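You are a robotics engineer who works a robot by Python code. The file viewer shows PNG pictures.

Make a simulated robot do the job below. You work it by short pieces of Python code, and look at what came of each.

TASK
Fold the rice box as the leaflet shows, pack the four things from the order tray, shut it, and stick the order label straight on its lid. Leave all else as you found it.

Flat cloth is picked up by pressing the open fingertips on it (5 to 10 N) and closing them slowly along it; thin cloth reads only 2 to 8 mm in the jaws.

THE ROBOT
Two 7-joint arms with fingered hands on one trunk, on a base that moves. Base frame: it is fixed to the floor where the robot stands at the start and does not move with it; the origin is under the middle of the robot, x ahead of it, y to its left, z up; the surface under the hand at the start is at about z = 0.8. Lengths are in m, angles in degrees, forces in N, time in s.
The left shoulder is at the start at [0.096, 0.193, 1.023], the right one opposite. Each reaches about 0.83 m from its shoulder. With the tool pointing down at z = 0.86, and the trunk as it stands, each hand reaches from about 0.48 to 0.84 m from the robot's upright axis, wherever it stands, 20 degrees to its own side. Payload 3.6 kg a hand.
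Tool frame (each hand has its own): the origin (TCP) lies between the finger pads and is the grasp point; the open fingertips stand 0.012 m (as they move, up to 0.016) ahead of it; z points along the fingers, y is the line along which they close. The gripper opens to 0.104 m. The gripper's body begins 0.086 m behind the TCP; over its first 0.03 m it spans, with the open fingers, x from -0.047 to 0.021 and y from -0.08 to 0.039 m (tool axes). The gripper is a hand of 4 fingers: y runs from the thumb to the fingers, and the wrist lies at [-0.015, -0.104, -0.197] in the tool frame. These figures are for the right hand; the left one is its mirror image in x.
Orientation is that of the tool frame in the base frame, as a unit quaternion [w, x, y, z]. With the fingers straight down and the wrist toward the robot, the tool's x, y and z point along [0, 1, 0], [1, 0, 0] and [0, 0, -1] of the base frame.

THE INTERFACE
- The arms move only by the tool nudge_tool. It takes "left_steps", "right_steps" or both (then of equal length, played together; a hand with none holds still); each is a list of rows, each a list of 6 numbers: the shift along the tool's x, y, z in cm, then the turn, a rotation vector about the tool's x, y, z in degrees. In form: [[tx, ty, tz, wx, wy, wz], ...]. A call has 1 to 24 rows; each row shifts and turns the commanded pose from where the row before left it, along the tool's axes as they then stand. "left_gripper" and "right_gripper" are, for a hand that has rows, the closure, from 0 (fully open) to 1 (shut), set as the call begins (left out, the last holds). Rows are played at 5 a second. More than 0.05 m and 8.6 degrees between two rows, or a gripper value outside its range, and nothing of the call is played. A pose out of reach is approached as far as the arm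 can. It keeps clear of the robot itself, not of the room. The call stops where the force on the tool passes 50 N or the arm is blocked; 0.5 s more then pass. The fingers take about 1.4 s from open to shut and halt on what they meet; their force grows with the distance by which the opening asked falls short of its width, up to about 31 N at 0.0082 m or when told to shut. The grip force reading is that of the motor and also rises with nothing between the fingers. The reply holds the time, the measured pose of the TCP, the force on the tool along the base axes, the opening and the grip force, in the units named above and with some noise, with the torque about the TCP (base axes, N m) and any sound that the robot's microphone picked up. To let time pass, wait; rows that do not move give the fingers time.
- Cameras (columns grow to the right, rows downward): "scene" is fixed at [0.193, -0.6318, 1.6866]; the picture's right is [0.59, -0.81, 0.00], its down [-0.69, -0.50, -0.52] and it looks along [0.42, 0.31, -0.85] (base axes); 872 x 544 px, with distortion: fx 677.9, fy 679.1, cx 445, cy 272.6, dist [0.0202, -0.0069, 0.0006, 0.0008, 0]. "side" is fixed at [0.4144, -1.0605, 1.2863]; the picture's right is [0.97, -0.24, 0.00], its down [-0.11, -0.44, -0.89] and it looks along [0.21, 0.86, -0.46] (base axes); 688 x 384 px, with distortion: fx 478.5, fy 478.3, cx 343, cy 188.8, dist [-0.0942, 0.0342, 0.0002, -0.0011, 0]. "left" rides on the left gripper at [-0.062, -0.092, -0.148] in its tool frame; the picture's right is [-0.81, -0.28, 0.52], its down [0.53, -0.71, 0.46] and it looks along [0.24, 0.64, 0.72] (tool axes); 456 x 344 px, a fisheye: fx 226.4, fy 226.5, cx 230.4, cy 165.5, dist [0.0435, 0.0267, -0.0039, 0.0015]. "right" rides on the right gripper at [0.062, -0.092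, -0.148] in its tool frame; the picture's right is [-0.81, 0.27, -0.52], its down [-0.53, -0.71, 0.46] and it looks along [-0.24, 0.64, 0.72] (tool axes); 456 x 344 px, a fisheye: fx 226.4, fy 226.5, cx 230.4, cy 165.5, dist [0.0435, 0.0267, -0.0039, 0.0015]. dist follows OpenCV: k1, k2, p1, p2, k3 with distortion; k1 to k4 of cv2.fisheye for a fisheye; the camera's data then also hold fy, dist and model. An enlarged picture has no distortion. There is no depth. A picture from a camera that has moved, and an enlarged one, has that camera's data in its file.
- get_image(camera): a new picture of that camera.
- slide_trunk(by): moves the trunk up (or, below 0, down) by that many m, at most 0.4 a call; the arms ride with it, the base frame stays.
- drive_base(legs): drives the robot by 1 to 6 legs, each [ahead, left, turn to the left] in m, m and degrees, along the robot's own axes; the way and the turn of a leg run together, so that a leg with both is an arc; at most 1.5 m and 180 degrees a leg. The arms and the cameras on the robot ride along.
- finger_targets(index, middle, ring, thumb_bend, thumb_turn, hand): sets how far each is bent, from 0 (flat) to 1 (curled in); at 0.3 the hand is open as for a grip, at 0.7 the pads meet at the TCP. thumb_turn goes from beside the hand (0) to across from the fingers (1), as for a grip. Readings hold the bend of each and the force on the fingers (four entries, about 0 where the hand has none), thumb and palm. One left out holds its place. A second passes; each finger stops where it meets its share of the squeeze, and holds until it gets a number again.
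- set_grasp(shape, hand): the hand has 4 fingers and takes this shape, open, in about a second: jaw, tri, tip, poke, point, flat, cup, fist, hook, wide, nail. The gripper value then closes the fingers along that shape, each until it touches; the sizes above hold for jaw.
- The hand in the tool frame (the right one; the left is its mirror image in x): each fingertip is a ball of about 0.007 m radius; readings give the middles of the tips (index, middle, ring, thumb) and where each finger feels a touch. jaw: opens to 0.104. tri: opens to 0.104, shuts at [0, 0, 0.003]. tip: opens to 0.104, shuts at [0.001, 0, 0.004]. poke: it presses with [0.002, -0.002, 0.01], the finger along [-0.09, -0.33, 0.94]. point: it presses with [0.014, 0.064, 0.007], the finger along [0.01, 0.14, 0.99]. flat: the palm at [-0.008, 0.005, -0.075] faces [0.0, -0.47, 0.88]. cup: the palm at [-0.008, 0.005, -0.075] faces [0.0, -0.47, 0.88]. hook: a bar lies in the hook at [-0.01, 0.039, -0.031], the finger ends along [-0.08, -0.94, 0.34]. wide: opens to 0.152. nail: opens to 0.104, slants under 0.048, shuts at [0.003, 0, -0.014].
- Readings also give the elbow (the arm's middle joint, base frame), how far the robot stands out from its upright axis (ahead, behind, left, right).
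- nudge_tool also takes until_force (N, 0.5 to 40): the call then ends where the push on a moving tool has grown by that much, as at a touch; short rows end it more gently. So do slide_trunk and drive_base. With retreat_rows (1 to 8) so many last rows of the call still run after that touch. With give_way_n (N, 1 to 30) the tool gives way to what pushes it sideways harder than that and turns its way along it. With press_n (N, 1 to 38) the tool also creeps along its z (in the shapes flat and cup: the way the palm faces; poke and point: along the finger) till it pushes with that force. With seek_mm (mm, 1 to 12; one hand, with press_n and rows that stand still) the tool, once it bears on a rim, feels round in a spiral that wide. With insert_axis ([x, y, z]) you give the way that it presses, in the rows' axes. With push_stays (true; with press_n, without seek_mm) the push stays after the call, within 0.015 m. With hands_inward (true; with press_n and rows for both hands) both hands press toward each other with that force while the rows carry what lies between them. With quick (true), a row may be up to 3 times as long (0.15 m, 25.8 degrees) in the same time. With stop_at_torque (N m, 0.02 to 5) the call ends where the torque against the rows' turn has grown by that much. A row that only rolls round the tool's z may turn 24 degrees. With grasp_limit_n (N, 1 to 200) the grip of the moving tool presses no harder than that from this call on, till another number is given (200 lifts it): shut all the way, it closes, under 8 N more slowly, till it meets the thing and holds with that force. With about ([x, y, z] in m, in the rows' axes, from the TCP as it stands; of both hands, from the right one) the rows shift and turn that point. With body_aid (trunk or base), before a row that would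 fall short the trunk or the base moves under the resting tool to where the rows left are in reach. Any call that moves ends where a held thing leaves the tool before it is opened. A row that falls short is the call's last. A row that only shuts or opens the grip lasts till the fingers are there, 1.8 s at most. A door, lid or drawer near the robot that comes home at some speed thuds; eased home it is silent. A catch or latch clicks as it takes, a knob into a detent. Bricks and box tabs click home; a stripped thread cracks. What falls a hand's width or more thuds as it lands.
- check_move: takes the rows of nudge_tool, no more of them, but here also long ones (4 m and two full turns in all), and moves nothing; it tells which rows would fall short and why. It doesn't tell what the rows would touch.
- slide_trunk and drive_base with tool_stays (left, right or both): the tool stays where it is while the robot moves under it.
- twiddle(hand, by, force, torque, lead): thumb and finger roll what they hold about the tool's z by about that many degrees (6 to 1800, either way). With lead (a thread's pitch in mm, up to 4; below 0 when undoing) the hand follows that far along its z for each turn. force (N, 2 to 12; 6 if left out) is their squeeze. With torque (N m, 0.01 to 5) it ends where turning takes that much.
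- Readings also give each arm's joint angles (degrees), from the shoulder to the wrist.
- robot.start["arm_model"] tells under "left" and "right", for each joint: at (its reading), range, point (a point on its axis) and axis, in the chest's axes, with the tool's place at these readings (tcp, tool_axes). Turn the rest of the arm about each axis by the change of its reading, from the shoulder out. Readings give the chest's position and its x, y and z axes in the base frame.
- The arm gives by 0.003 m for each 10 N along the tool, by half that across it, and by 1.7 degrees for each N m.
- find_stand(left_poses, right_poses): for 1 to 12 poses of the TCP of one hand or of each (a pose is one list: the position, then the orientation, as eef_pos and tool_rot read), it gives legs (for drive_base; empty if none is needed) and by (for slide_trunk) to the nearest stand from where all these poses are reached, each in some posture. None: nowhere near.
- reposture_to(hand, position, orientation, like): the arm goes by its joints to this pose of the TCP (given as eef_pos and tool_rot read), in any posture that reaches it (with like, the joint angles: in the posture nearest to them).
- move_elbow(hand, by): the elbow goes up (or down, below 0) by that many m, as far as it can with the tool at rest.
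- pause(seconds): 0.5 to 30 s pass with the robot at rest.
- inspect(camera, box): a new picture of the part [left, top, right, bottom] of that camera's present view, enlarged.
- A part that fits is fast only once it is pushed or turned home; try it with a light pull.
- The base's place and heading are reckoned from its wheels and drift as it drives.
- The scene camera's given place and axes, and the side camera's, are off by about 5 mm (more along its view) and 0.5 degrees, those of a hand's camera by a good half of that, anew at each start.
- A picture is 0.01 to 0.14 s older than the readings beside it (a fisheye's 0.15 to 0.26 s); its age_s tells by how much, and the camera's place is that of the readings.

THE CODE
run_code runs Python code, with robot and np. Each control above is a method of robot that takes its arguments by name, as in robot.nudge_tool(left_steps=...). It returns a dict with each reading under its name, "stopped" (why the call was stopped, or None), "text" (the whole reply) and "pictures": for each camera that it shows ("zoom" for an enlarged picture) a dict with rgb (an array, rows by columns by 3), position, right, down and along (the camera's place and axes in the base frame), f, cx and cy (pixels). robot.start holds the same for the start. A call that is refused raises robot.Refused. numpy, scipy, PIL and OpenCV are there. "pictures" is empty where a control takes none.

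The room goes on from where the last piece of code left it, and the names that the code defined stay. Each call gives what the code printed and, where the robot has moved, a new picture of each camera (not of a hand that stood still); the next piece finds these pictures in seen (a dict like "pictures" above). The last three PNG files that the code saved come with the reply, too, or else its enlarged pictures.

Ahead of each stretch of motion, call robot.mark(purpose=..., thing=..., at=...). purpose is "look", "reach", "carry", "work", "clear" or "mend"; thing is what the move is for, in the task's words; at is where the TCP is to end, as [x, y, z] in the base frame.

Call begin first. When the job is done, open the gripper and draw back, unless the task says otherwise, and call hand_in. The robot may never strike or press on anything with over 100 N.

Request:
begin()

```text
The code runs in /workdir/runs/start0.
time: 0.0
left_eef_pos: [0.5353, 0.0256, 1.0012]
left_tool_rot: [0.0, 0.707, 0.707, 0.0]
left_ft_force: [-0.9, -0.1, 0.2]
left_torque: [0.0, -0.03, 0.04]
left_opening: 0.1036
left_finger_force: 0.1
left_shape: jaw
left_bend: [0.3, 0.3, 0.3, 0.3, 0.97]
left_finger forces: [0.0, 0.0, 0.0, 0.0, 0.0, 0.0]
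left_fingertips: [[-0.0059, 0.059, 0.0023], [0.0108, 0.0593, 0.0036], [0.0283, 0.0601, -0.0006], [-0.0001, -0.0591, 0.002]]
left_joint angles: [126.4, 20.3, -55.3, 105.9, 58.7, -115.2, 67.6]
left_elbow: [0.397, 0.2766, 1.0356]
right_eef_pos: [0.4077, -0.3657, 1.0927]
right_tool_rot: [0.001, 0.707, 0.708, 0.0]
right_ft_force: [0.3, -0.4, -0.4]
right_torque: [0.0, -0.02, -0.01]
right_opening: 0.1034
right_finger_force: 0.0
right_shape: jaw
right_bend: [0.3, 0.3, 0.3, 0.3, 0.97]
right_finger forces: [0.0, 0.1, 0.0, 0.1, 0.0, 0.0]
right_fingertips: [[0.0064, 0.0582, 0.0033], [-0.0111, 0.059, 0.0042], [-0.0288, 0.06, 0.0002], [-0.0005, -0.0592, 0.0022]]
right_joint angles: [43.2, 102.1, 40.2, 111.3, 103.0, -94.6, 28.9]
right_elbow: [0.1085, -0.4964, 1.1098]
trunk travel left (down, up): [-0.25, 0.286]
robot x, y, heading: [-0.0012, -0.0015, -0.2]
stands out: [0.612, 0.292, 0.348, 0.563]
chest position: [0.0804, 0.0, 1.0351]
chest axes: [[0.8012, 0.0, -0.5984], [0.0, 1.0, 0.0], [0.5984, 0.0, 0.8012]]
at 0 s; pictures: scene, right, left, side
```

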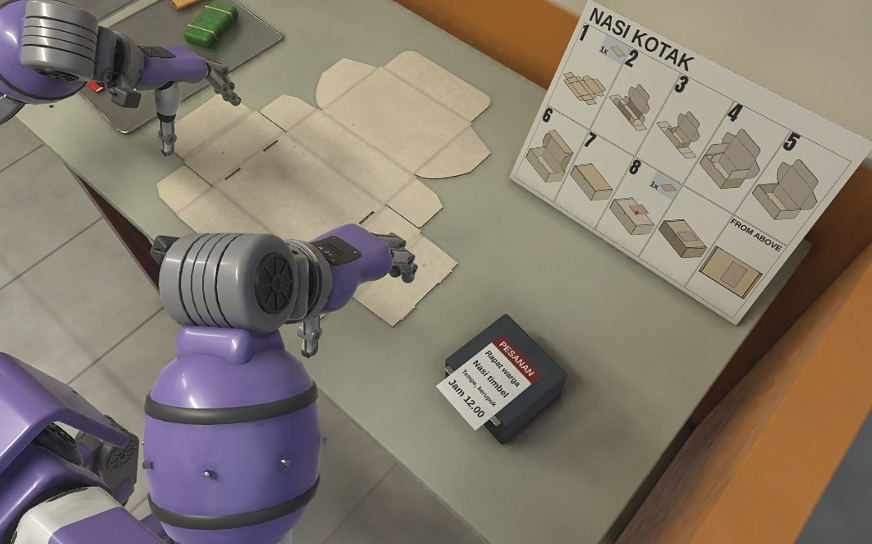

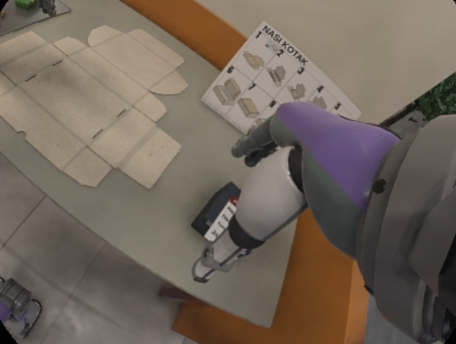

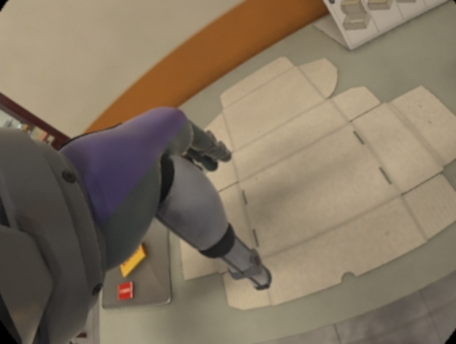

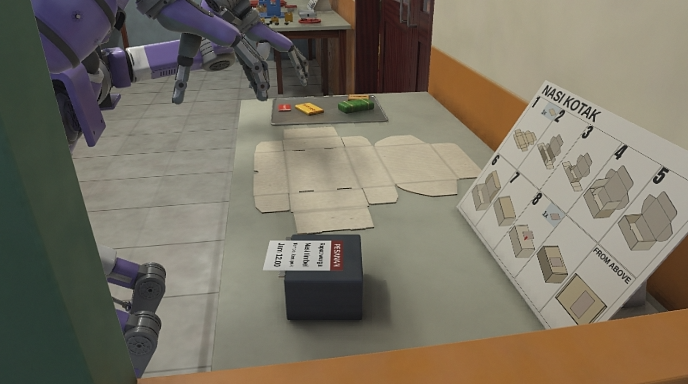

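```python
from PIL import Image
import cv2
def save(r,name,scale=1):
    p=r['pictures']['zoom'] if 'pictures' in r else r
    im=Image.fromarray(p['rgb'])
    if scale!=1: im=im.resize((int(im.width*scale),int(im.height*scale)),Image.LANCZOS)
    im.save(name); return p
r=robot.inspect(camera='scene',box=[500,0,700,210]); print(r['pictures']['zoom']['rgb'].shape); print(r['text']); z1=save(r,'a.png')
r=robot.inspect(camera='scene',box=[650,50,860,240]); z2=save(r,'b.png')
r=robot.inspect(camera='scene',box=[590,150,810,330]); z3=save(r,'c.png')
print(robot.start.keys())
print(robot.start['arm_model'])
```

```text
(545, 872, 3)
2.61 times; it has an f, cx and cy of its own
dict_keys(['stopped', 'text', 'time', 'left_eef_pos', 'left_tool_rot', 'left_ft_force', 'left_torque', 'left_opening', 'left_finger_force', 'left_shape', 'left_bend', 'left_finger forces', 'left_fingertips', 'left_joint angles', 'left_elbow', 'right_eef_pos', 'right_tool_rot', 'right_ft_force', 'right_torque', 'right_opening', 'right_finger_force', 'right_shape', 'right_bend', 'right_finger forces', 'right_fingertips', 'right_joint angles', 'right_elbow', 'trunk travel left (down, up)', 'robot x, y, heading', 'stands out', 'chest position', 'chest axes', 'pictures', 'arm_model'])
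{'left': {'at': [126.44, 20.29, -55.29, 105.91, 58.73, -115.17, 67.56], 'range': [[-66.0, 170.0], [-23.0, 147.0], [-147.0, 147.0], [2.0, 144.0], [-164.0, 164.0], [-115.0, 115.0], [-172.0, 172.0]], 'point': [[0.02, 0.1246, 0.0], [0.02, 0.1926, 0.0], [0.0906, 0.2251, 0.0521], [0.2522, 0.2783, 0.1921], [0.2438, 0.2048, 0.2543], [0.1828, 0.041, 0.3426], [0.2356, 0.0409, 0.3272]], 'axis': [[0.0, -1.0, 0.0], [-0.594, 0.0, 0.8045], [-0.7545, -0.3468, -0.5571], [0.6471, -0.5341, -0.544], [0.3116, 0.8365, -0.4507], [-0.2589, -0.3816, -0.8873], [-0.96, 0.0001, 0.28]], 'slides': [False, False, False, False, False, False, False], 'tcp': [0.3845, 0.0259, 0.247], 'tool_axes': [[0.0001, 1.0, 0.0001], [0.8014, -0.0002, 0.5981], [0.5981, 0.0, -0.8014]]}, 'right': {'at': [43.16, 102.06, 40.25, 111.29, 102.95, -94.57, 28.86], 'range': [[-66.0, 170.0], [-23.0, 147.0], [-147.0, 147.0], [2.0, 144.0], [-164.0, 164.0], [-115.0, 115.0], [-172.0, 172.0]], 'point': [[0.02, -0.1246, 0.0], [0.02, -0.1926, 0.0], [0.0066, -0.2841, 0.0143], [-0.0209, -0.4938, 0.0762], [-0.008, -0.4746, 0.1701], [0.0249, -0.3805, 0.3386], [0.0777, -0.3805, 0.3232]], 'axis': [[0.0, -1.0, 0.0], [-0.7295, 0.0, -0.684], [-0.1429, -0.9779, 0.1523], [-0.9819, 0.1594, 0.1025], [0.1679, 0.4808, 0.8606], [0.1344, -0.876, 0.4632], [0.9601, -0.0005, -0.2797]], 'slides': [False, False, False, False, False, False, False], 'tcp': [0.2266, -0.3656, 0.2431], 'tool_axes': [[0.0007, 1.0, 0.0003], [0.8012, -0.0007, 0.5984], [0.5984, -0.0001, -0.8012]]}}
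at 0 s; pictures: a.png, b.png, c.png
```

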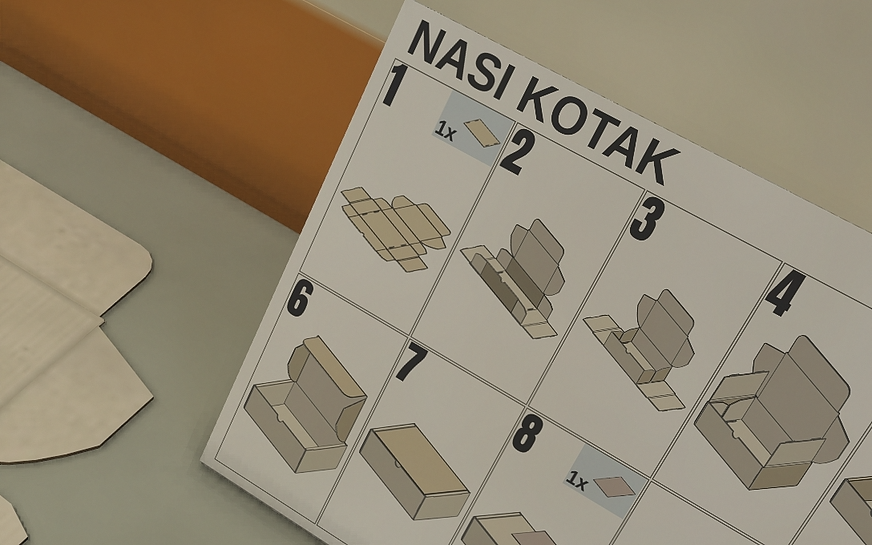

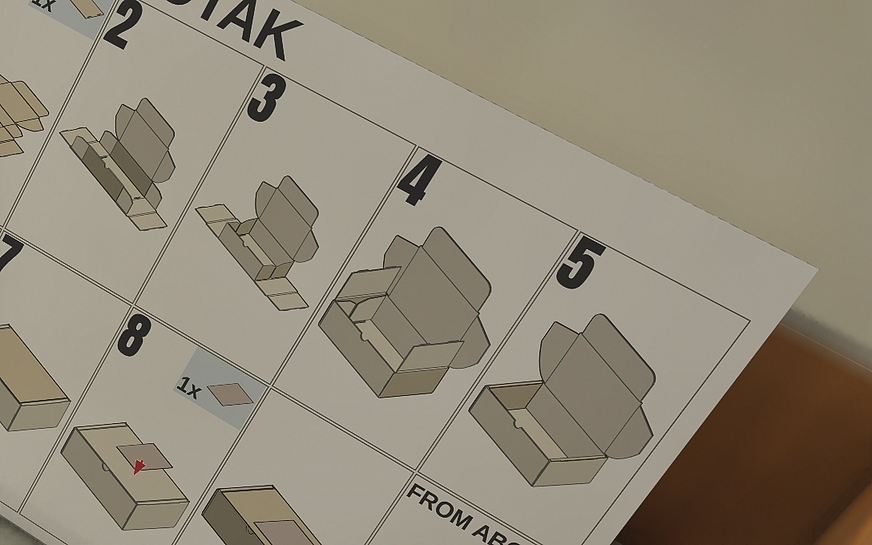

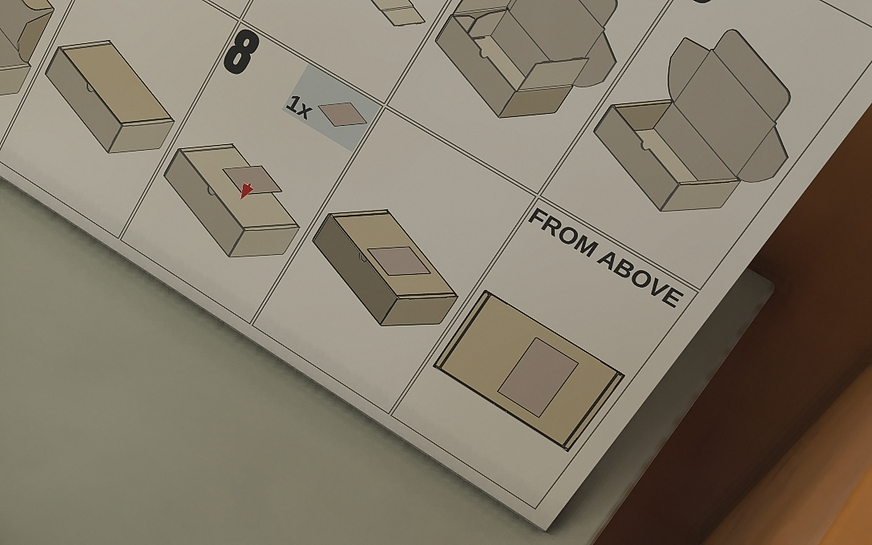

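```python
r=robot.inspect(camera='scene',box=[595,70,715,170]); save(r,'a.png',1.4)
r=robot.inspect(camera='scene',box=[685,120,830,225]); save(r,'b.png',1.4)
r=robot.inspect(camera='scene',box=[510,115,650,215]); save(r,'c.png',1.4)
```

```text
at 0 s; pictures: a.png, b.png, c.png
```

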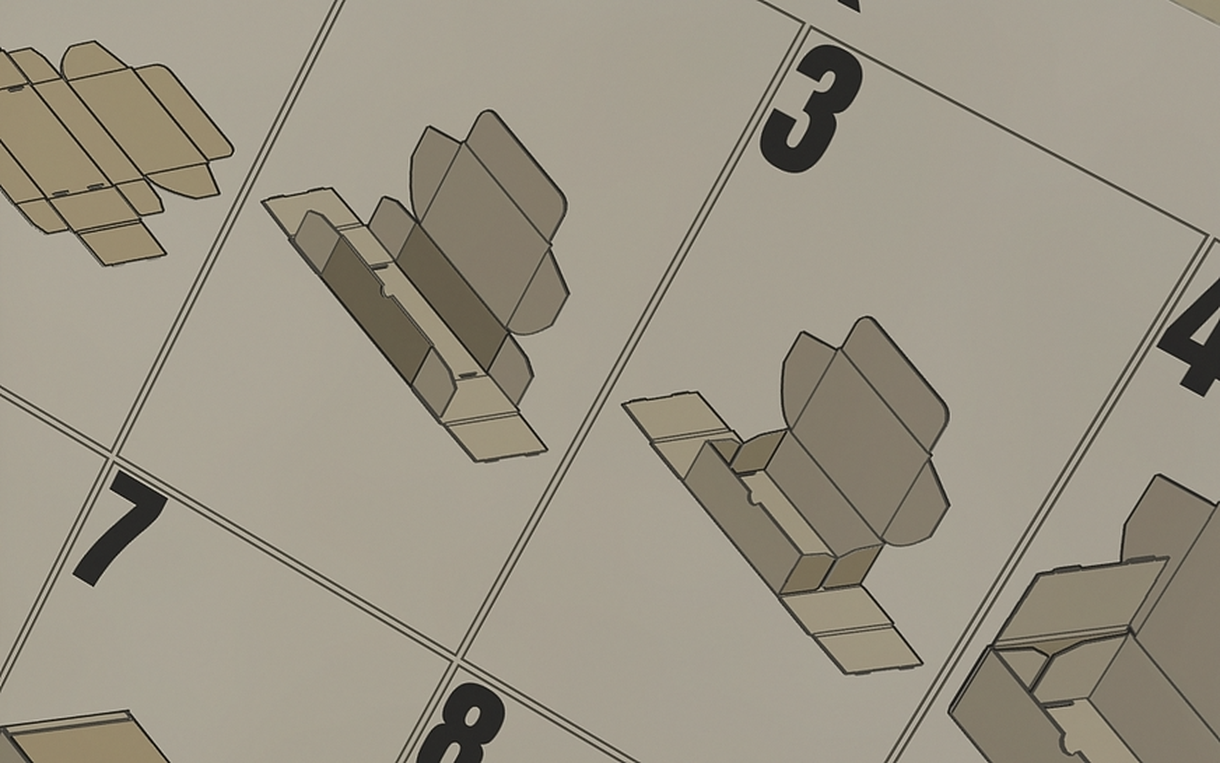

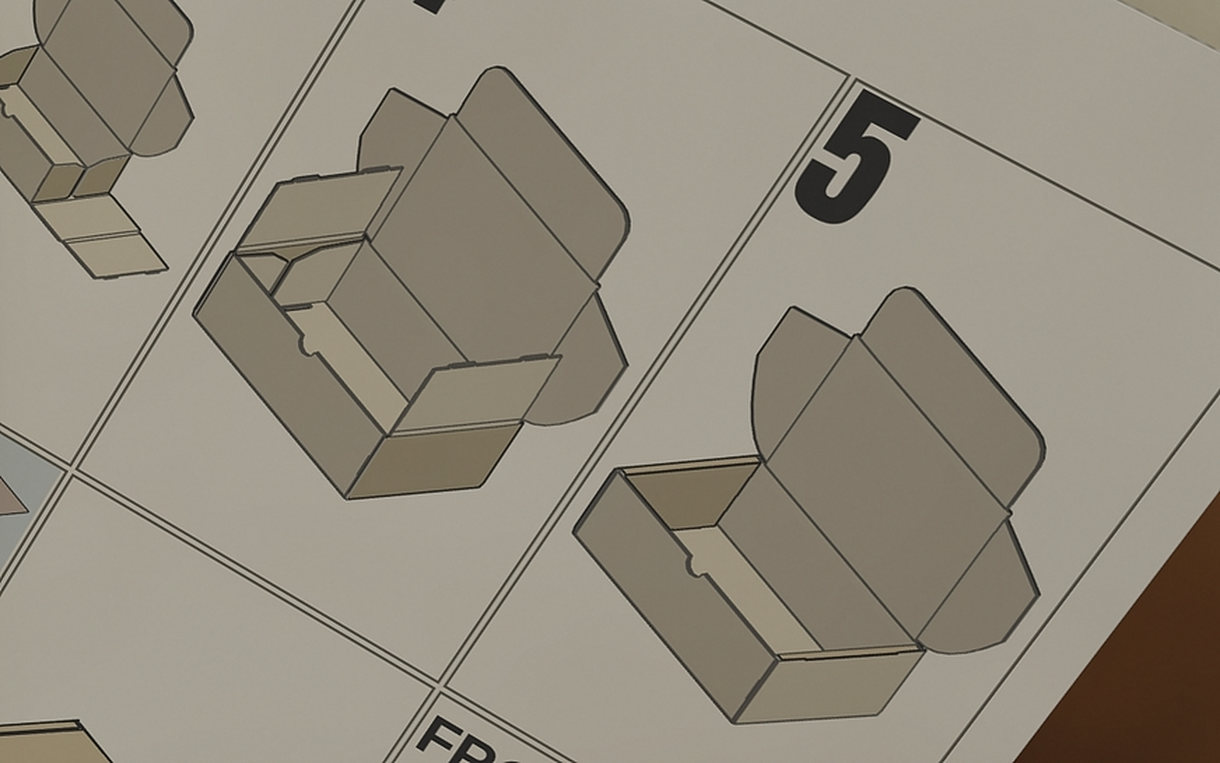

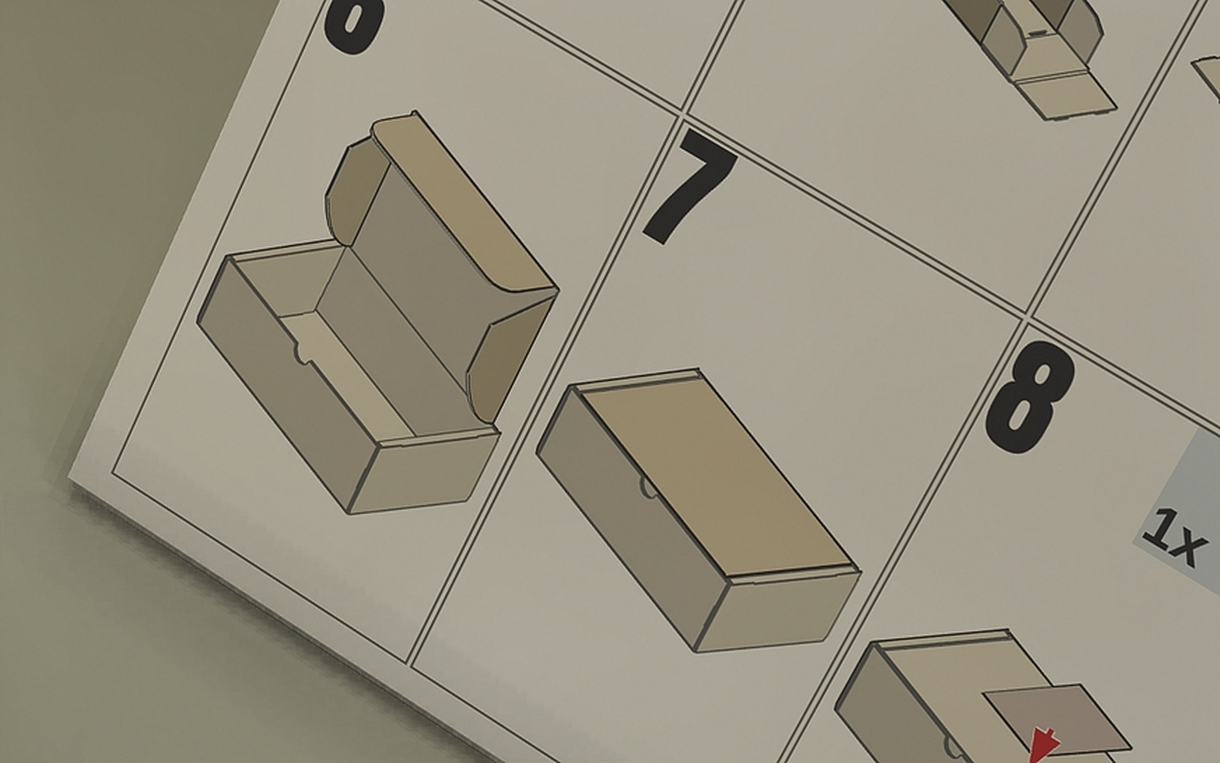

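```python
r=robot.inspect(camera='scene',box=[140,30,520,330]); zb=save(r,'a.png',1.5)
r=robot.inspect(camera='side',box=[240,85,490,245]); zs=save(r,'b.png',1.5)
r=robot.inspect(camera='side',box=[260,85,400,135]); zt=save(r,'c.png',1.4)
print({k:v for k,v in zb.items() if k!='rgb'})
print({k:v for k,v in robot.start['pictures']['left'].items() if k!='rgb'})
print({k:v for k,v in robot.start['pictures']['scene'].items() if k!='rgb'})
```

```text
{'position': array([ 0.193 , -0.6318,  1.6866]), 'right': array([ 0.5888, -0.8083,  0.    ]), 'down': array([-0.6895, -0.5023, -0.5218]), 'along': array([ 0.4218,  0.3072, -0.853 ]), 'f': 1235.9, 'cx': 644.8, 'cy': 440.5, 'age_s': 0.048}
{'position': array([ 0.4438, -0.0353,  1.1511]), 'right': array([-0.2742, -0.8107, -0.5172]), 'down': array([-0.714 ,  0.5319, -0.4552]), 'along': array([ 0.6442,  0.2444, -0.7248]), 'f': 226.4, 'cx': 230.4, 'cy': 165.5, 'fy': 226.5, 'dist': array([ 0.0435,  0.0267, -0.0039,  0.0015]), 'model': 'fisheye', 'age_s': 0.199}
{'position': array([ 0.193 , -0.6318,  1.6866]), 'right': array([ 0.5888, -0.8083,  0.    ]), 'down': array([-0.6895, -0.5023, -0.5218]), 'along': array([ 0.4218,  0.3072, -0.853 ]), 'f': 677.9, 'cx': 445.0, 'cy': 272.6, 'fy': 679.1, 'dist': array([ 0.0202, -0.0069,  0.0006,  0.0008,  0.    ]), 'model': 'radial', 'age_s': 0.048}
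at 0 s; pictures: a.png, b.png, c.png
```

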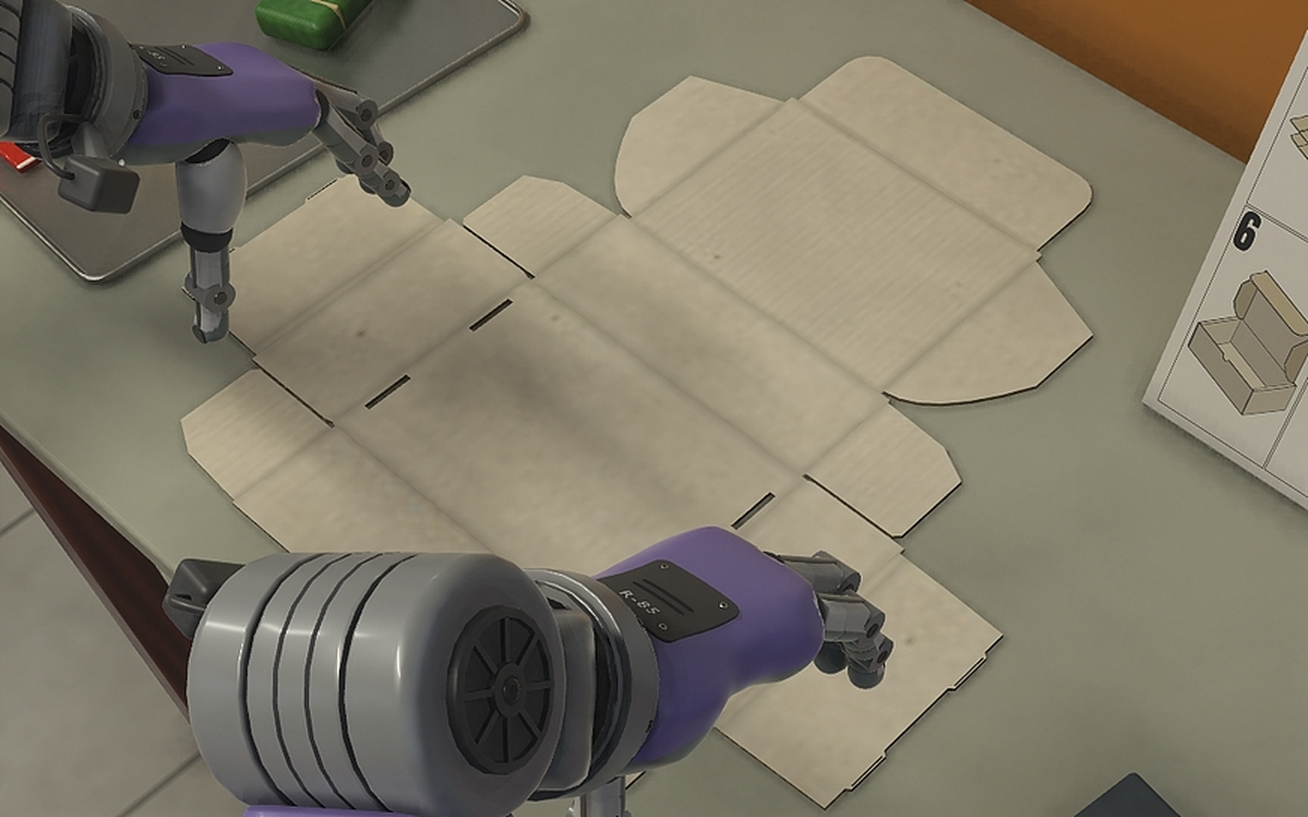

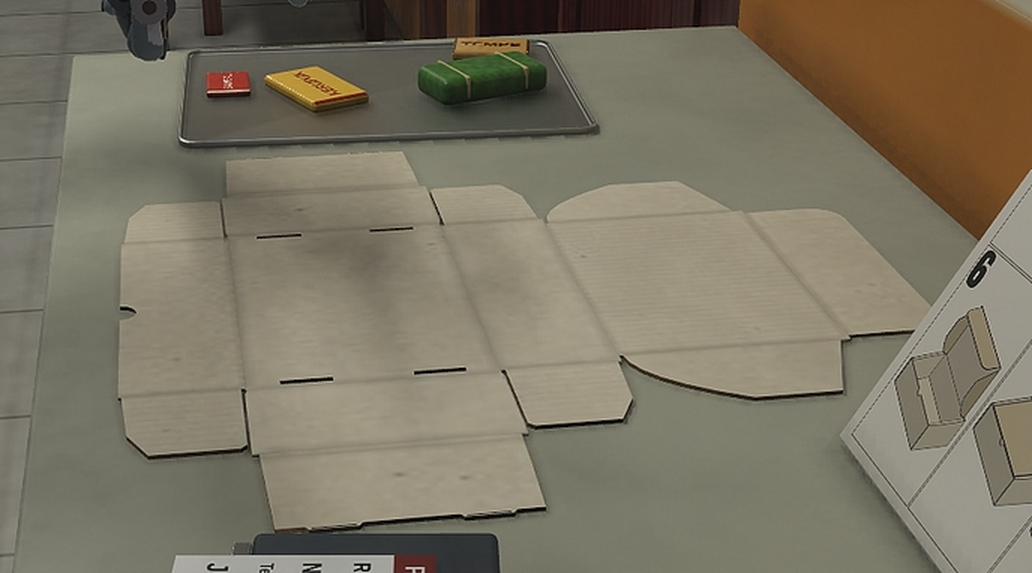

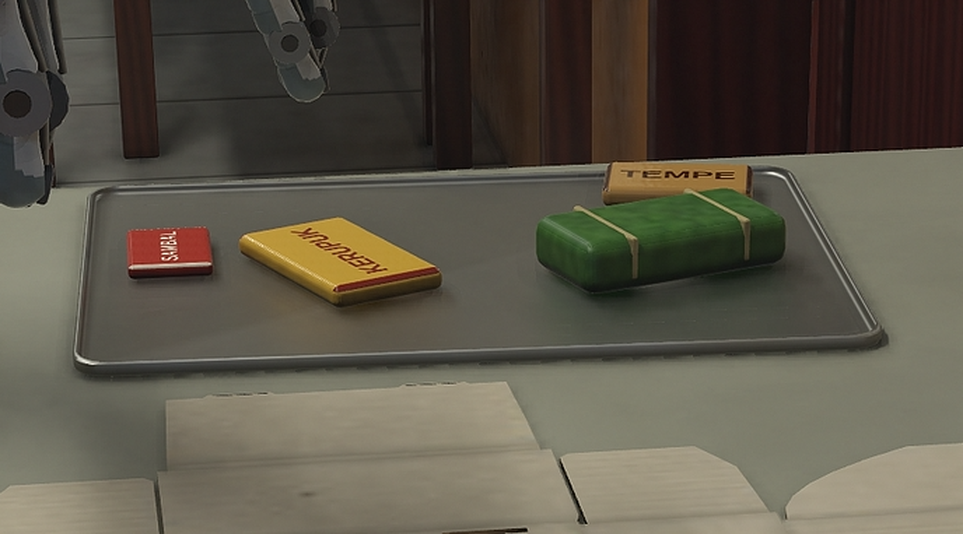

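```python
from scipy.spatial.transform import Rotation as Rot
from PIL import ImageDraw
def proj(p,P):
    P=np.atleast_2d(np.array(P,float)); d=P-p['position']
    X=np.stack([d@p['right'],d@p['down'],d@p['along']],-1)
    fy=p.get('fy',p['f']); m=p.get('model')
    if m=='fisheye':
        r=np.hypot(X[:,0],X[:,1]); th=np.arctan2(r,X[:,2]); k=p['dist']
        td=th*(1+k[0]*th**2+k[1]*th**4+k[2]*th**6+k[3]*th**8)
        x=X[:,0]/np.maximum(r,1e-9)*td; y=X[:,1]/np.maximum(r,1e-9)*td
    else:
        x=X[:,0]/X[:,2]; y=X[:,1]/X[:,2]
        if m=='radial':
            k1,k2,p1,p2,k3=p['dist']; r2=x*x+y*y; s=1+k1*r2+k2*r2**2+k3*r2**3
            x,y=x*s+2*p1*x*y+p2*(r2+2*x*x), y*s+p1*(r2+2*y*y)+2*p2*x*y
    return np.stack([p['cx']+p['f']*x,p['cy']+fy*y],-1)
def ray(p,uv):
    u,v=uv; fy=p.get('fy',p['f']); m=p.get('model')
    K=np.array([[p['f'],0,p['cx']],[0,fy,p['cy']],[0,0,1]])
    pt=np.array([[[u,v]]],float)
    if m=='fisheye':
        x=(u-p['cx'])/p['f']; y=(v-p['cy'])/fy; td=np.hypot(x,y); th=td; k=p['dist']
        for _ in range(30): th=td/(1+k[0]*th**2+k[1]*th**4+k[2]*th**6+k[3]*th**8)
        c=np.array([x/max(td,1e-9)*np.sin(th),y/max(td,1e-9)*np.sin(th),np.cos(th)])
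    elif m=='radial':
        x,y=cv2.undistortPoints(pt,K,np.array(p['dist']))[0,0]; c=np.array([x,y,1])
    else: c=np.array([(u-p['cx'])/p['f'],(v-p['cy'])/fy,1])
    d=c[0]*p['right']+c[1]*p['down']+c[2]*p['along']
    return np.array(p['position']),d/np.linalg.norm(d)
def onz(p,uv,z):
    o,d=ray(p,uv); return o+d*(z-o[2])/d[2]
def tri(*obs):
    A=np.zeros((3,3));b=np.zeros(3);rs=[ray(p,uv) for p,uv in obs]
    for o,d in rs:
        M=np.eye(3)-np.outer(d,d);A+=M;b+=M@o
    X=np.linalg.solve(A,b)
    return X,[np.linalg.norm(np.cross(X-o,d)) for o,d in rs]
def ortho(p,z,x0,x1,y0,y1,res=0.0006,name=None,grid=0.05):
    # picture: up=+x, left=+y
    H=int((x1-x0)/res);W=int((y1-y0)/res)
    xs=x1-np.arange(H)*res; ys=y1-np.arange(W)*res
    X,Y=np.meshgrid(xs,ys,indexing='ij')
    uv=proj(p,np.stack([X.ravel(),Y.ravel(),np.full(X.size,z)],-1)).reshape(H,W,2).astype(np.float32)
    im=cv2.remap(p['rgb'],uv[...,0],uv[...,1],cv2.INTER_CUBIC)
    I=Image.fromarray(im)
    if grid:
        D=ImageDraw.Draw(I,'RGBA')
        for x in np.arange(np.ceil(x0/grid)*grid,x1,grid):
            v=(x1-x)/res; D.line([(0,v),(W,v)],fill=(0,0,255,60)); D.text((2,v),'%.2f'%x,fill=(255,255,0,255))
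        for y in np.arange(np.ceil(y0/grid)*grid,y1,grid):
            u=(y1-y)/res; D.line([(u,0),(u,H)],fill=(0,0,255,60)); D.text((u,2),'%.2f'%y,fill=(255,255,0,255))
    if name: I.save(name)
    return im
def s(a,k=1.5): return (a[0]/k,a[1]/k)
print(zs['rgb'].shape, zb['rgb'].shape)
pairs={'lslot_near_a':((366,407),(257,238)),'lslot_near_b':((409,377),(301,235)),'lslot_far_a':((471,329),(370,231)),'lslot_far_b':((511,301),(412,228)),
'rslot_far_b':((773,494),(466,369)),'rslot_far_a':((733,527),(414,373)),'rside_far':((1002,636),(545,507)),'rside_near':((826,808),(276,529)),'rdust':((1092,335),(843,391)),'ldust':((691,76),(677,181)),'lfr':((333,425),(225,237)),'rbk':((805,476),(503,370))}
for k,(a,b) in pairs.items():
    X,e=tri((zb,s(a)),(zs,s(b))); print(k,X.round(4),np.round(e,4), onz(zb,s(a),0.802).round(4), onz(zs,s(b),0.802).round(4))
ortho(zb,0.802,0.35,0.98,-0.35,0.35,name='a.png');ortho(zs,0.802,0.35,0.98,-0.35,0.35,name='b.png');
```

```text
(382, 688, 3) (545, 872, 3)
lslot_near_a [0.5623 0.0907 0.8022] [0.0012 0.0012] [0.5611 0.0904 0.802 ] [0.5636 0.0925 0.802 ]
lslot_near_b [0.5942 0.0854 0.8035] [0.0013 0.0013] [0.5935 0.0861 0.802 ] [0.5961 0.0904 0.802 ]
lslot_far_a [0.6455 0.0825 0.8027] [0.0013 0.0013] [0.6444 0.0826 0.802 ] [0.6473 0.0857 0.802 ]
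lslot_far_b [0.6764 0.0771 0.8043] [0.0012 0.0012] [0.6763 0.0785 0.802 ] [0.679  0.0839 0.802 ]
rslot_far_b [ 0.6572 -0.1524  0.8031] [0.0013 0.0013] [ 0.6563 -0.1522  0.802 ] [ 0.6592 -0.1491  0.802 ]
rslot_far_a [ 0.625  -0.1483  0.8024] [0.0011 0.0011] [ 0.6239 -0.1484  0.802 ] [ 0.6264 -0.1466  0.802 ]
rside_far [ 0.6569 -0.3193  0.8025] [0.0017 0.0017] [ 0.6552 -0.3194  0.802 ] [ 0.659  -0.3174  0.802 ]
rside_near [ 0.5128 -0.3065  0.8028] [0.0013 0.0013] [ 0.5116 -0.3066  0.802 ] [ 0.5143 -0.3043  0.802 ]
rdust [ 0.8721 -0.2355  0.8025] [0.0021 0.0021] [ 0.8699 -0.2355  0.802 ] [ 0.8754 -0.2329  0.802 ]
ldust [0.9018 0.1196 0.8048] [0.0018 0.0018] [0.9017 0.1213 0.802 ] [0.907  0.1286 0.802 ]
lfr [0.5397 0.0955 0.8035] [0.0008 0.0008] [0.5394 0.0964 0.802 ] [0.5409 0.1001 0.802 ]
rbk [ 0.679  -0.1593  0.803 ] [0.0016 0.0016] [ 0.6778 -0.1592  0.802 ] [ 0.6814 -0.156   0.802 ]
at 0 s; pictures: a.png, b.png
```

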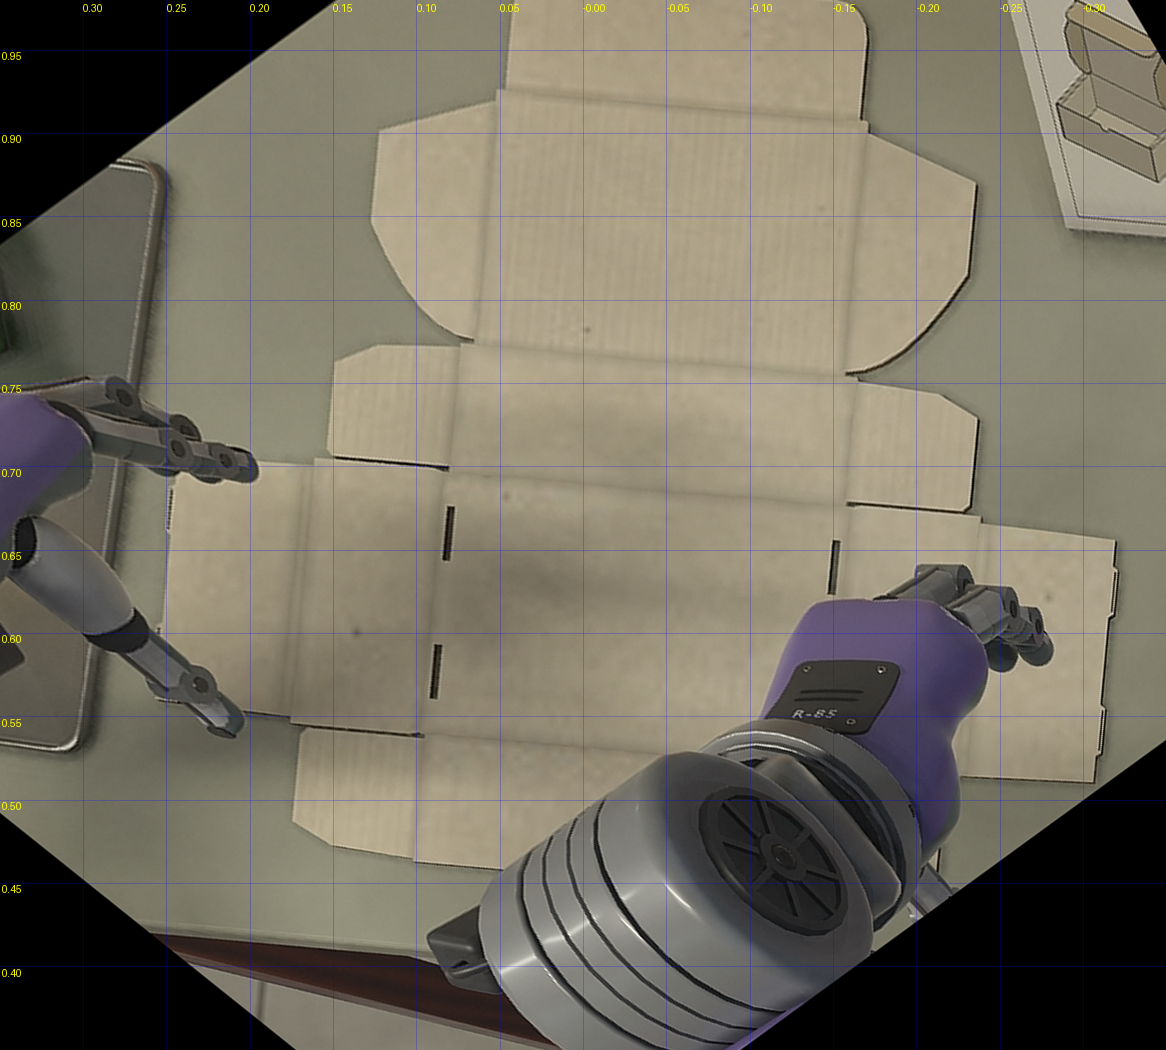

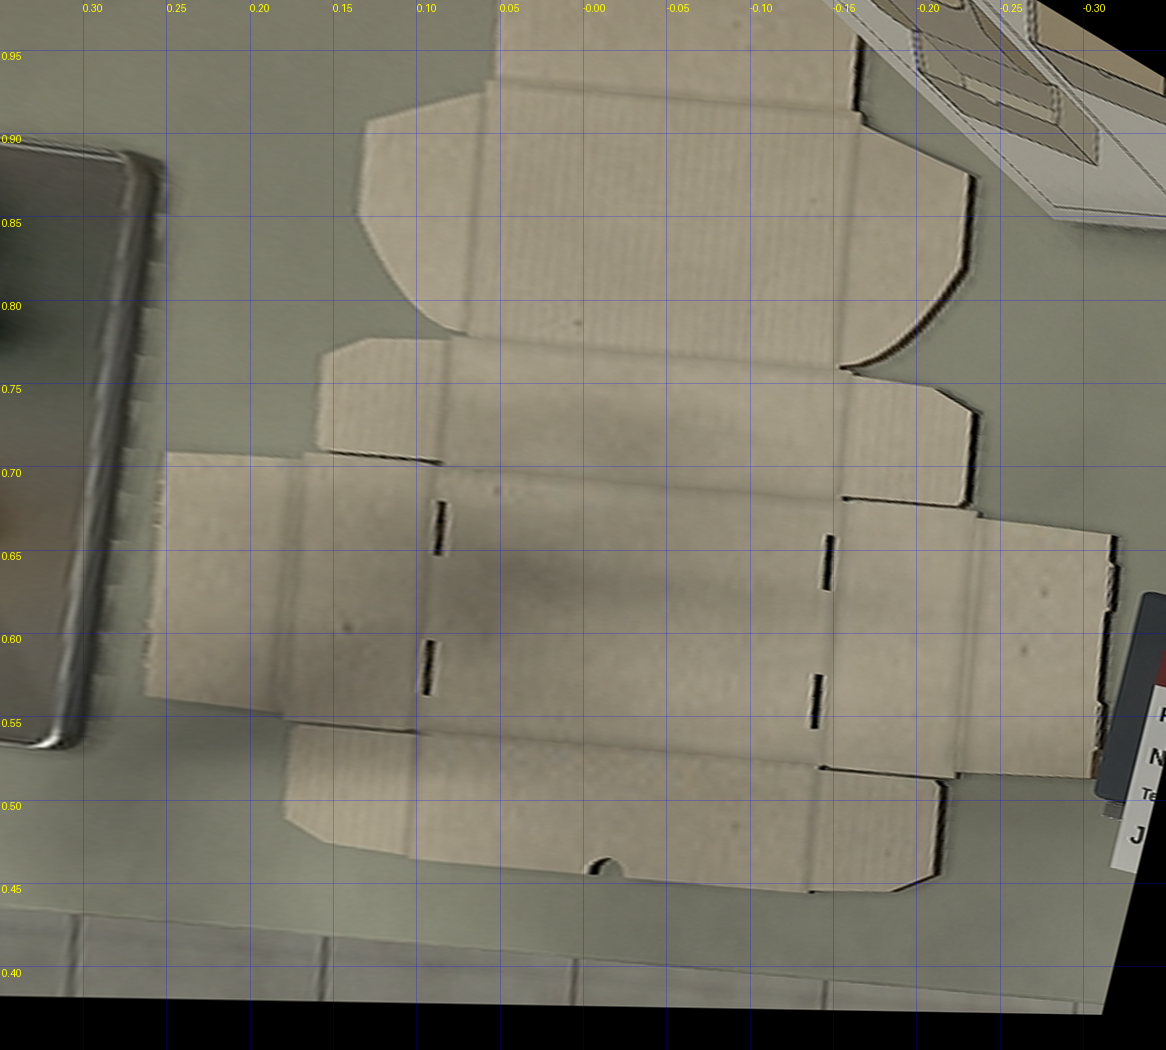

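```python
r=robot.inspect(camera='side',box=[245,180,385,240]); z1=save(r,'a.png',2)
r=robot.inspect(camera='side',box=[355,150,485,215]); z2=save(r,'b.png',2)
r=robot.inspect(camera='side',box=[160,20,320,115]); z3=save(r,'c.png',2)
```

```text
at 0 s; pictures: a.png, b.png, c.png
```

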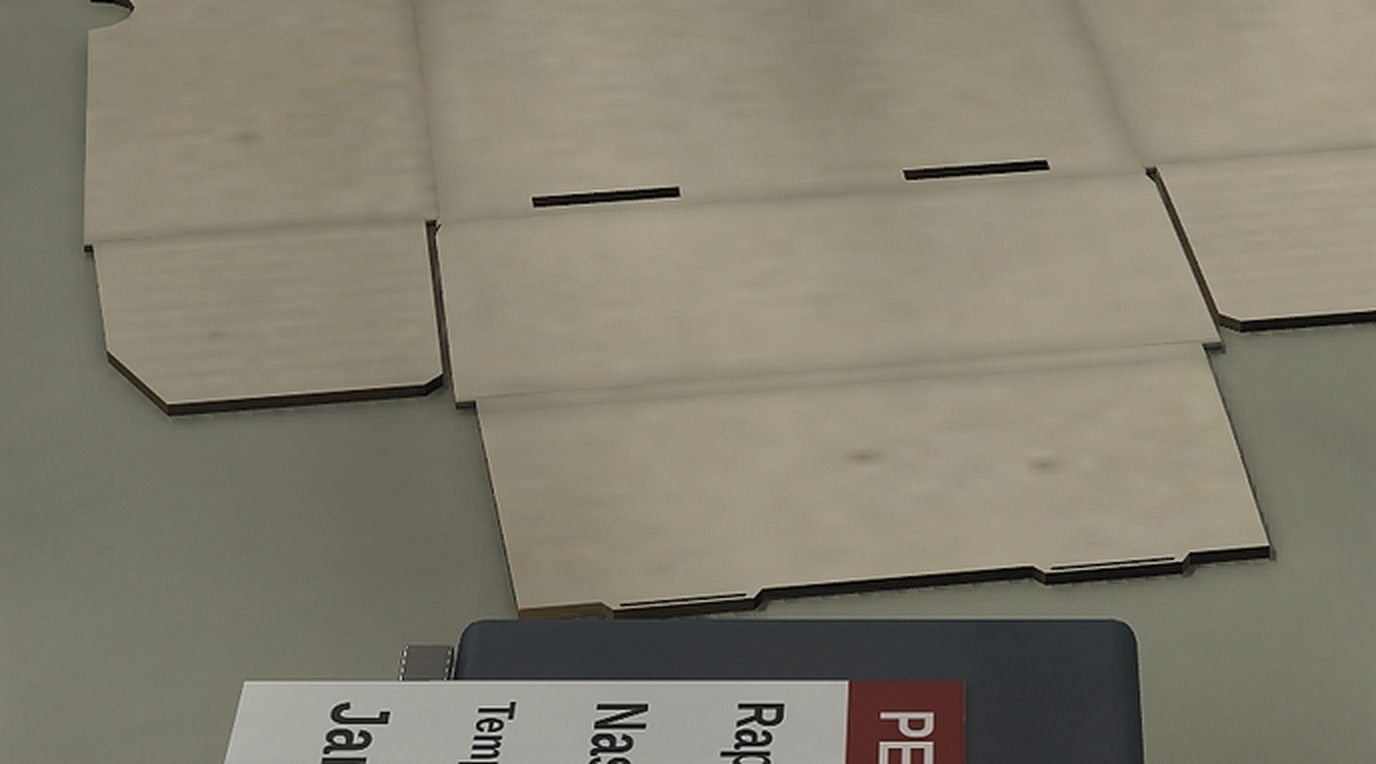

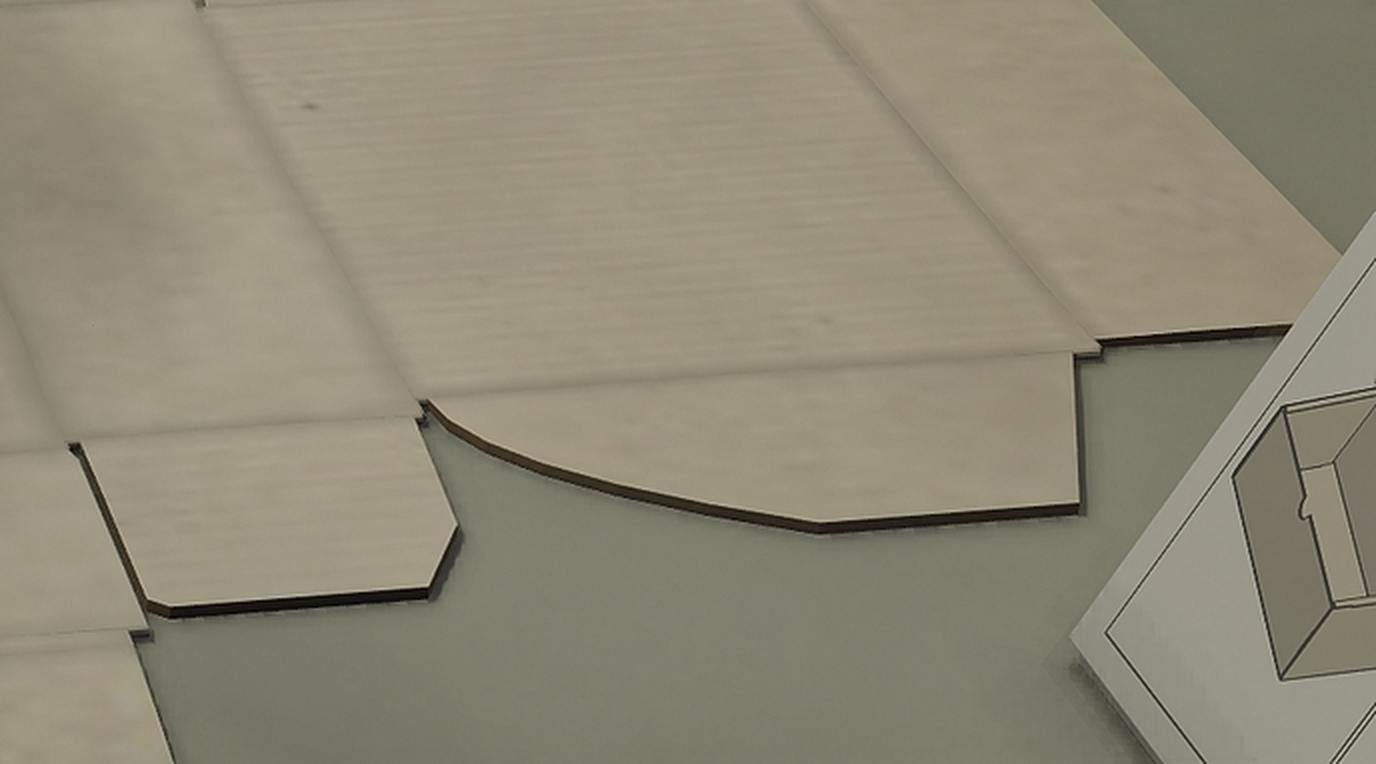

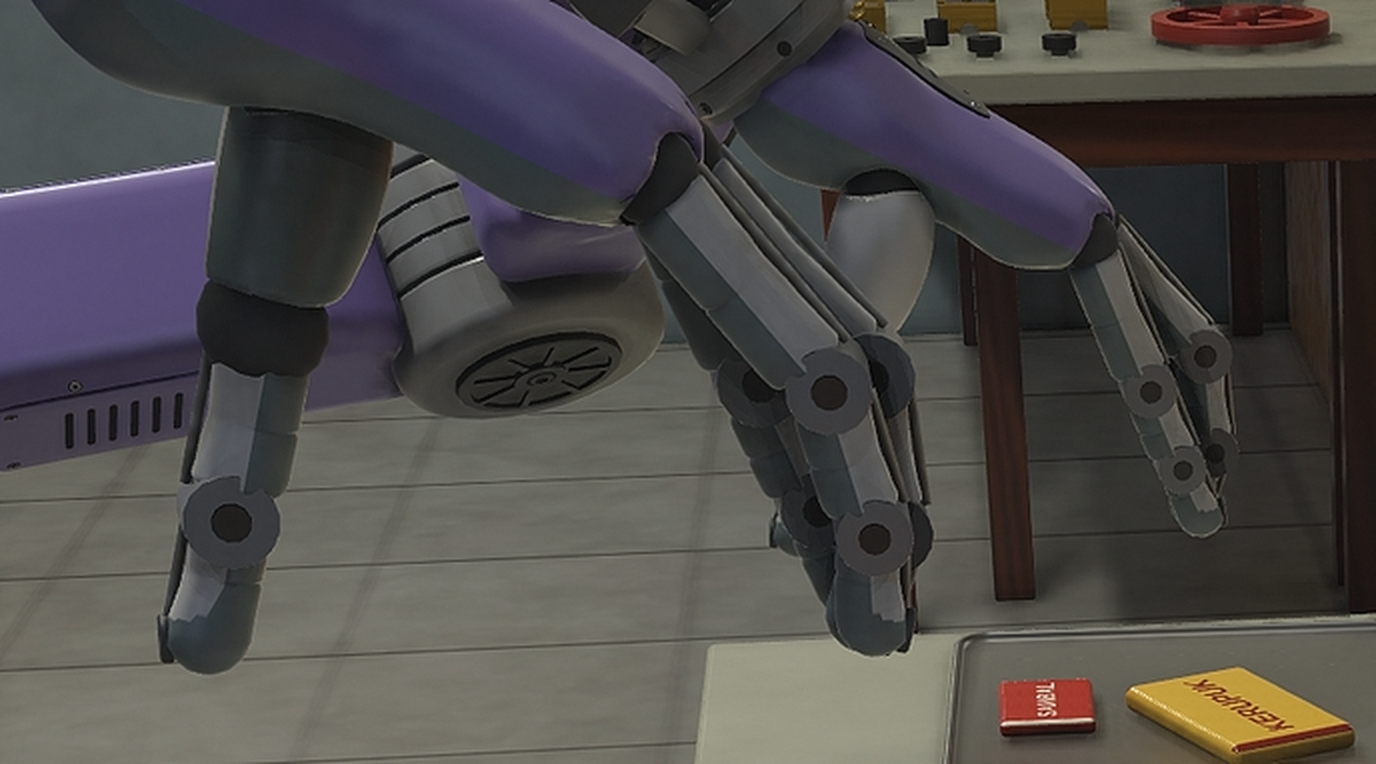

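```python
class Fr:
    def __init__(s,x,y,deg,z=0.8):
        s.o=np.array([x,y,z]); s.deg=deg; s.R=Rot.from_euler('z',deg,degrees=True).as_matrix()
    def w(s,p): return s.o+np.array(p,float)@s.R.T
    def b(s,P): return (np.array(P,float)-s.o)@s.R
B=Fr(0.609,-0.031,-4.8)
def orthoB(p,h,u0,u1,v0,v1,res=0.0005,name=None,grid=0.02,F=None):
    F=F or B
    H=int((u1-u0)/res);W=int((v1-v0)/res)
    X,Y=np.meshgrid(u1-np.arange(H)*res,v1-np.arange(W)*res,indexing='ij')
    uv=proj(p,F.w(np.stack([X.ravel(),Y.ravel(),np.full(X.size,h)],-1))).reshape(H,W,2).astype(np.float32)
    im=cv2.remap(p['rgb'],uv[...,0],uv[...,1],cv2.INTER_CUBIC)
    I=Image.fromarray(im)
    if grid:
        D=ImageDraw.Draw(I,'RGBA')
        for x in np.arange(np.ceil(u0/grid)*grid,u1,grid):
            v=(u1-x)/res; D.line([(0,v),(W,v)],fill=(0,0,255,35)); D.text((2,v),'%.0f'%(x*1000),fill=(255,255,0,255))
        for y in np.arange(np.ceil(v0/grid)*grid,v1,grid):
            u=(v1-y)/res; D.line([(u,0),(u,H)],fill=(0,0,255,35)); D.text((u,2),'%.0f'%(y*1000),fill=(255,255,0,255))
    if name: I.save(name)
    return im
orthoB(zb,0.003,-0.22,0.40,-0.31,0.31,name='a.png');orthoB(zs,0.003,-0.22,0.40,-0.31,0.31,name='b.png')
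AM=robot.start['arm_model']
def fk(hand,q,chest=None,full=False):
    m=AM[hand]; R=np.eye(3); t=np.zeros(3); pts=[]
    for i in range(7):
        a=np.array(m['axis'][i]);a/=np.linalg.norm(a); p=np.array(m['point'][i])
        pts.append(R@p+t)
        Ri=Rot.from_rotvec(a*np.radians(q[i]-m['at'][i])).as_matrix()
        t=R@(p-Ri@p)+t; R=R@Ri
    cp,cR=chest
    P=cp+cR@(R@np.array(m['tcp'])+t); Rt=cR@R@np.array(m['tool_axes']).T
    if full: return P,Rt,[cp+cR@p for p in pts]
    return P,Rt
S=robot.start
def chest_of(S): return np.array(S['chest position']),np.array(S['chest axes']).T
for h in ['left','right']:
    P,Rt,pts=fk(h,S[h+'_joint angles'],chest_of(S),True); print(P.round(4),Rt.round(2),np.round(pts,3))
```

```text
[0.5364 0.0261 1.0026] [[-0.  1. -0.]
 [ 1.  0.  0.]
 [ 0. -0. -1.]] [[0.096 0.125 1.023]
 [0.096 0.193 1.023]
 [0.184 0.225 1.023]
 [0.397 0.278 1.038]
 [0.428 0.205 1.093]
 [0.432 0.041 1.2  ]
 [0.465 0.041 1.156]]
[ 0.4072 -0.3655  1.0942] [[ 0.  1. -0.]
 [ 1. -0. -0.]
 [-0. -0. -1.]] [[ 0.096 -0.125  1.023]
 [ 0.096 -0.193  1.023]
 [ 0.094 -0.284  1.043]
 [ 0.109 -0.494  1.109]
 [ 0.176 -0.475  1.176]
 [ 0.303 -0.38   1.292]
 [ 0.336 -0.38   1.248]]
at 0 s; pictures: a.png, b.png
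```

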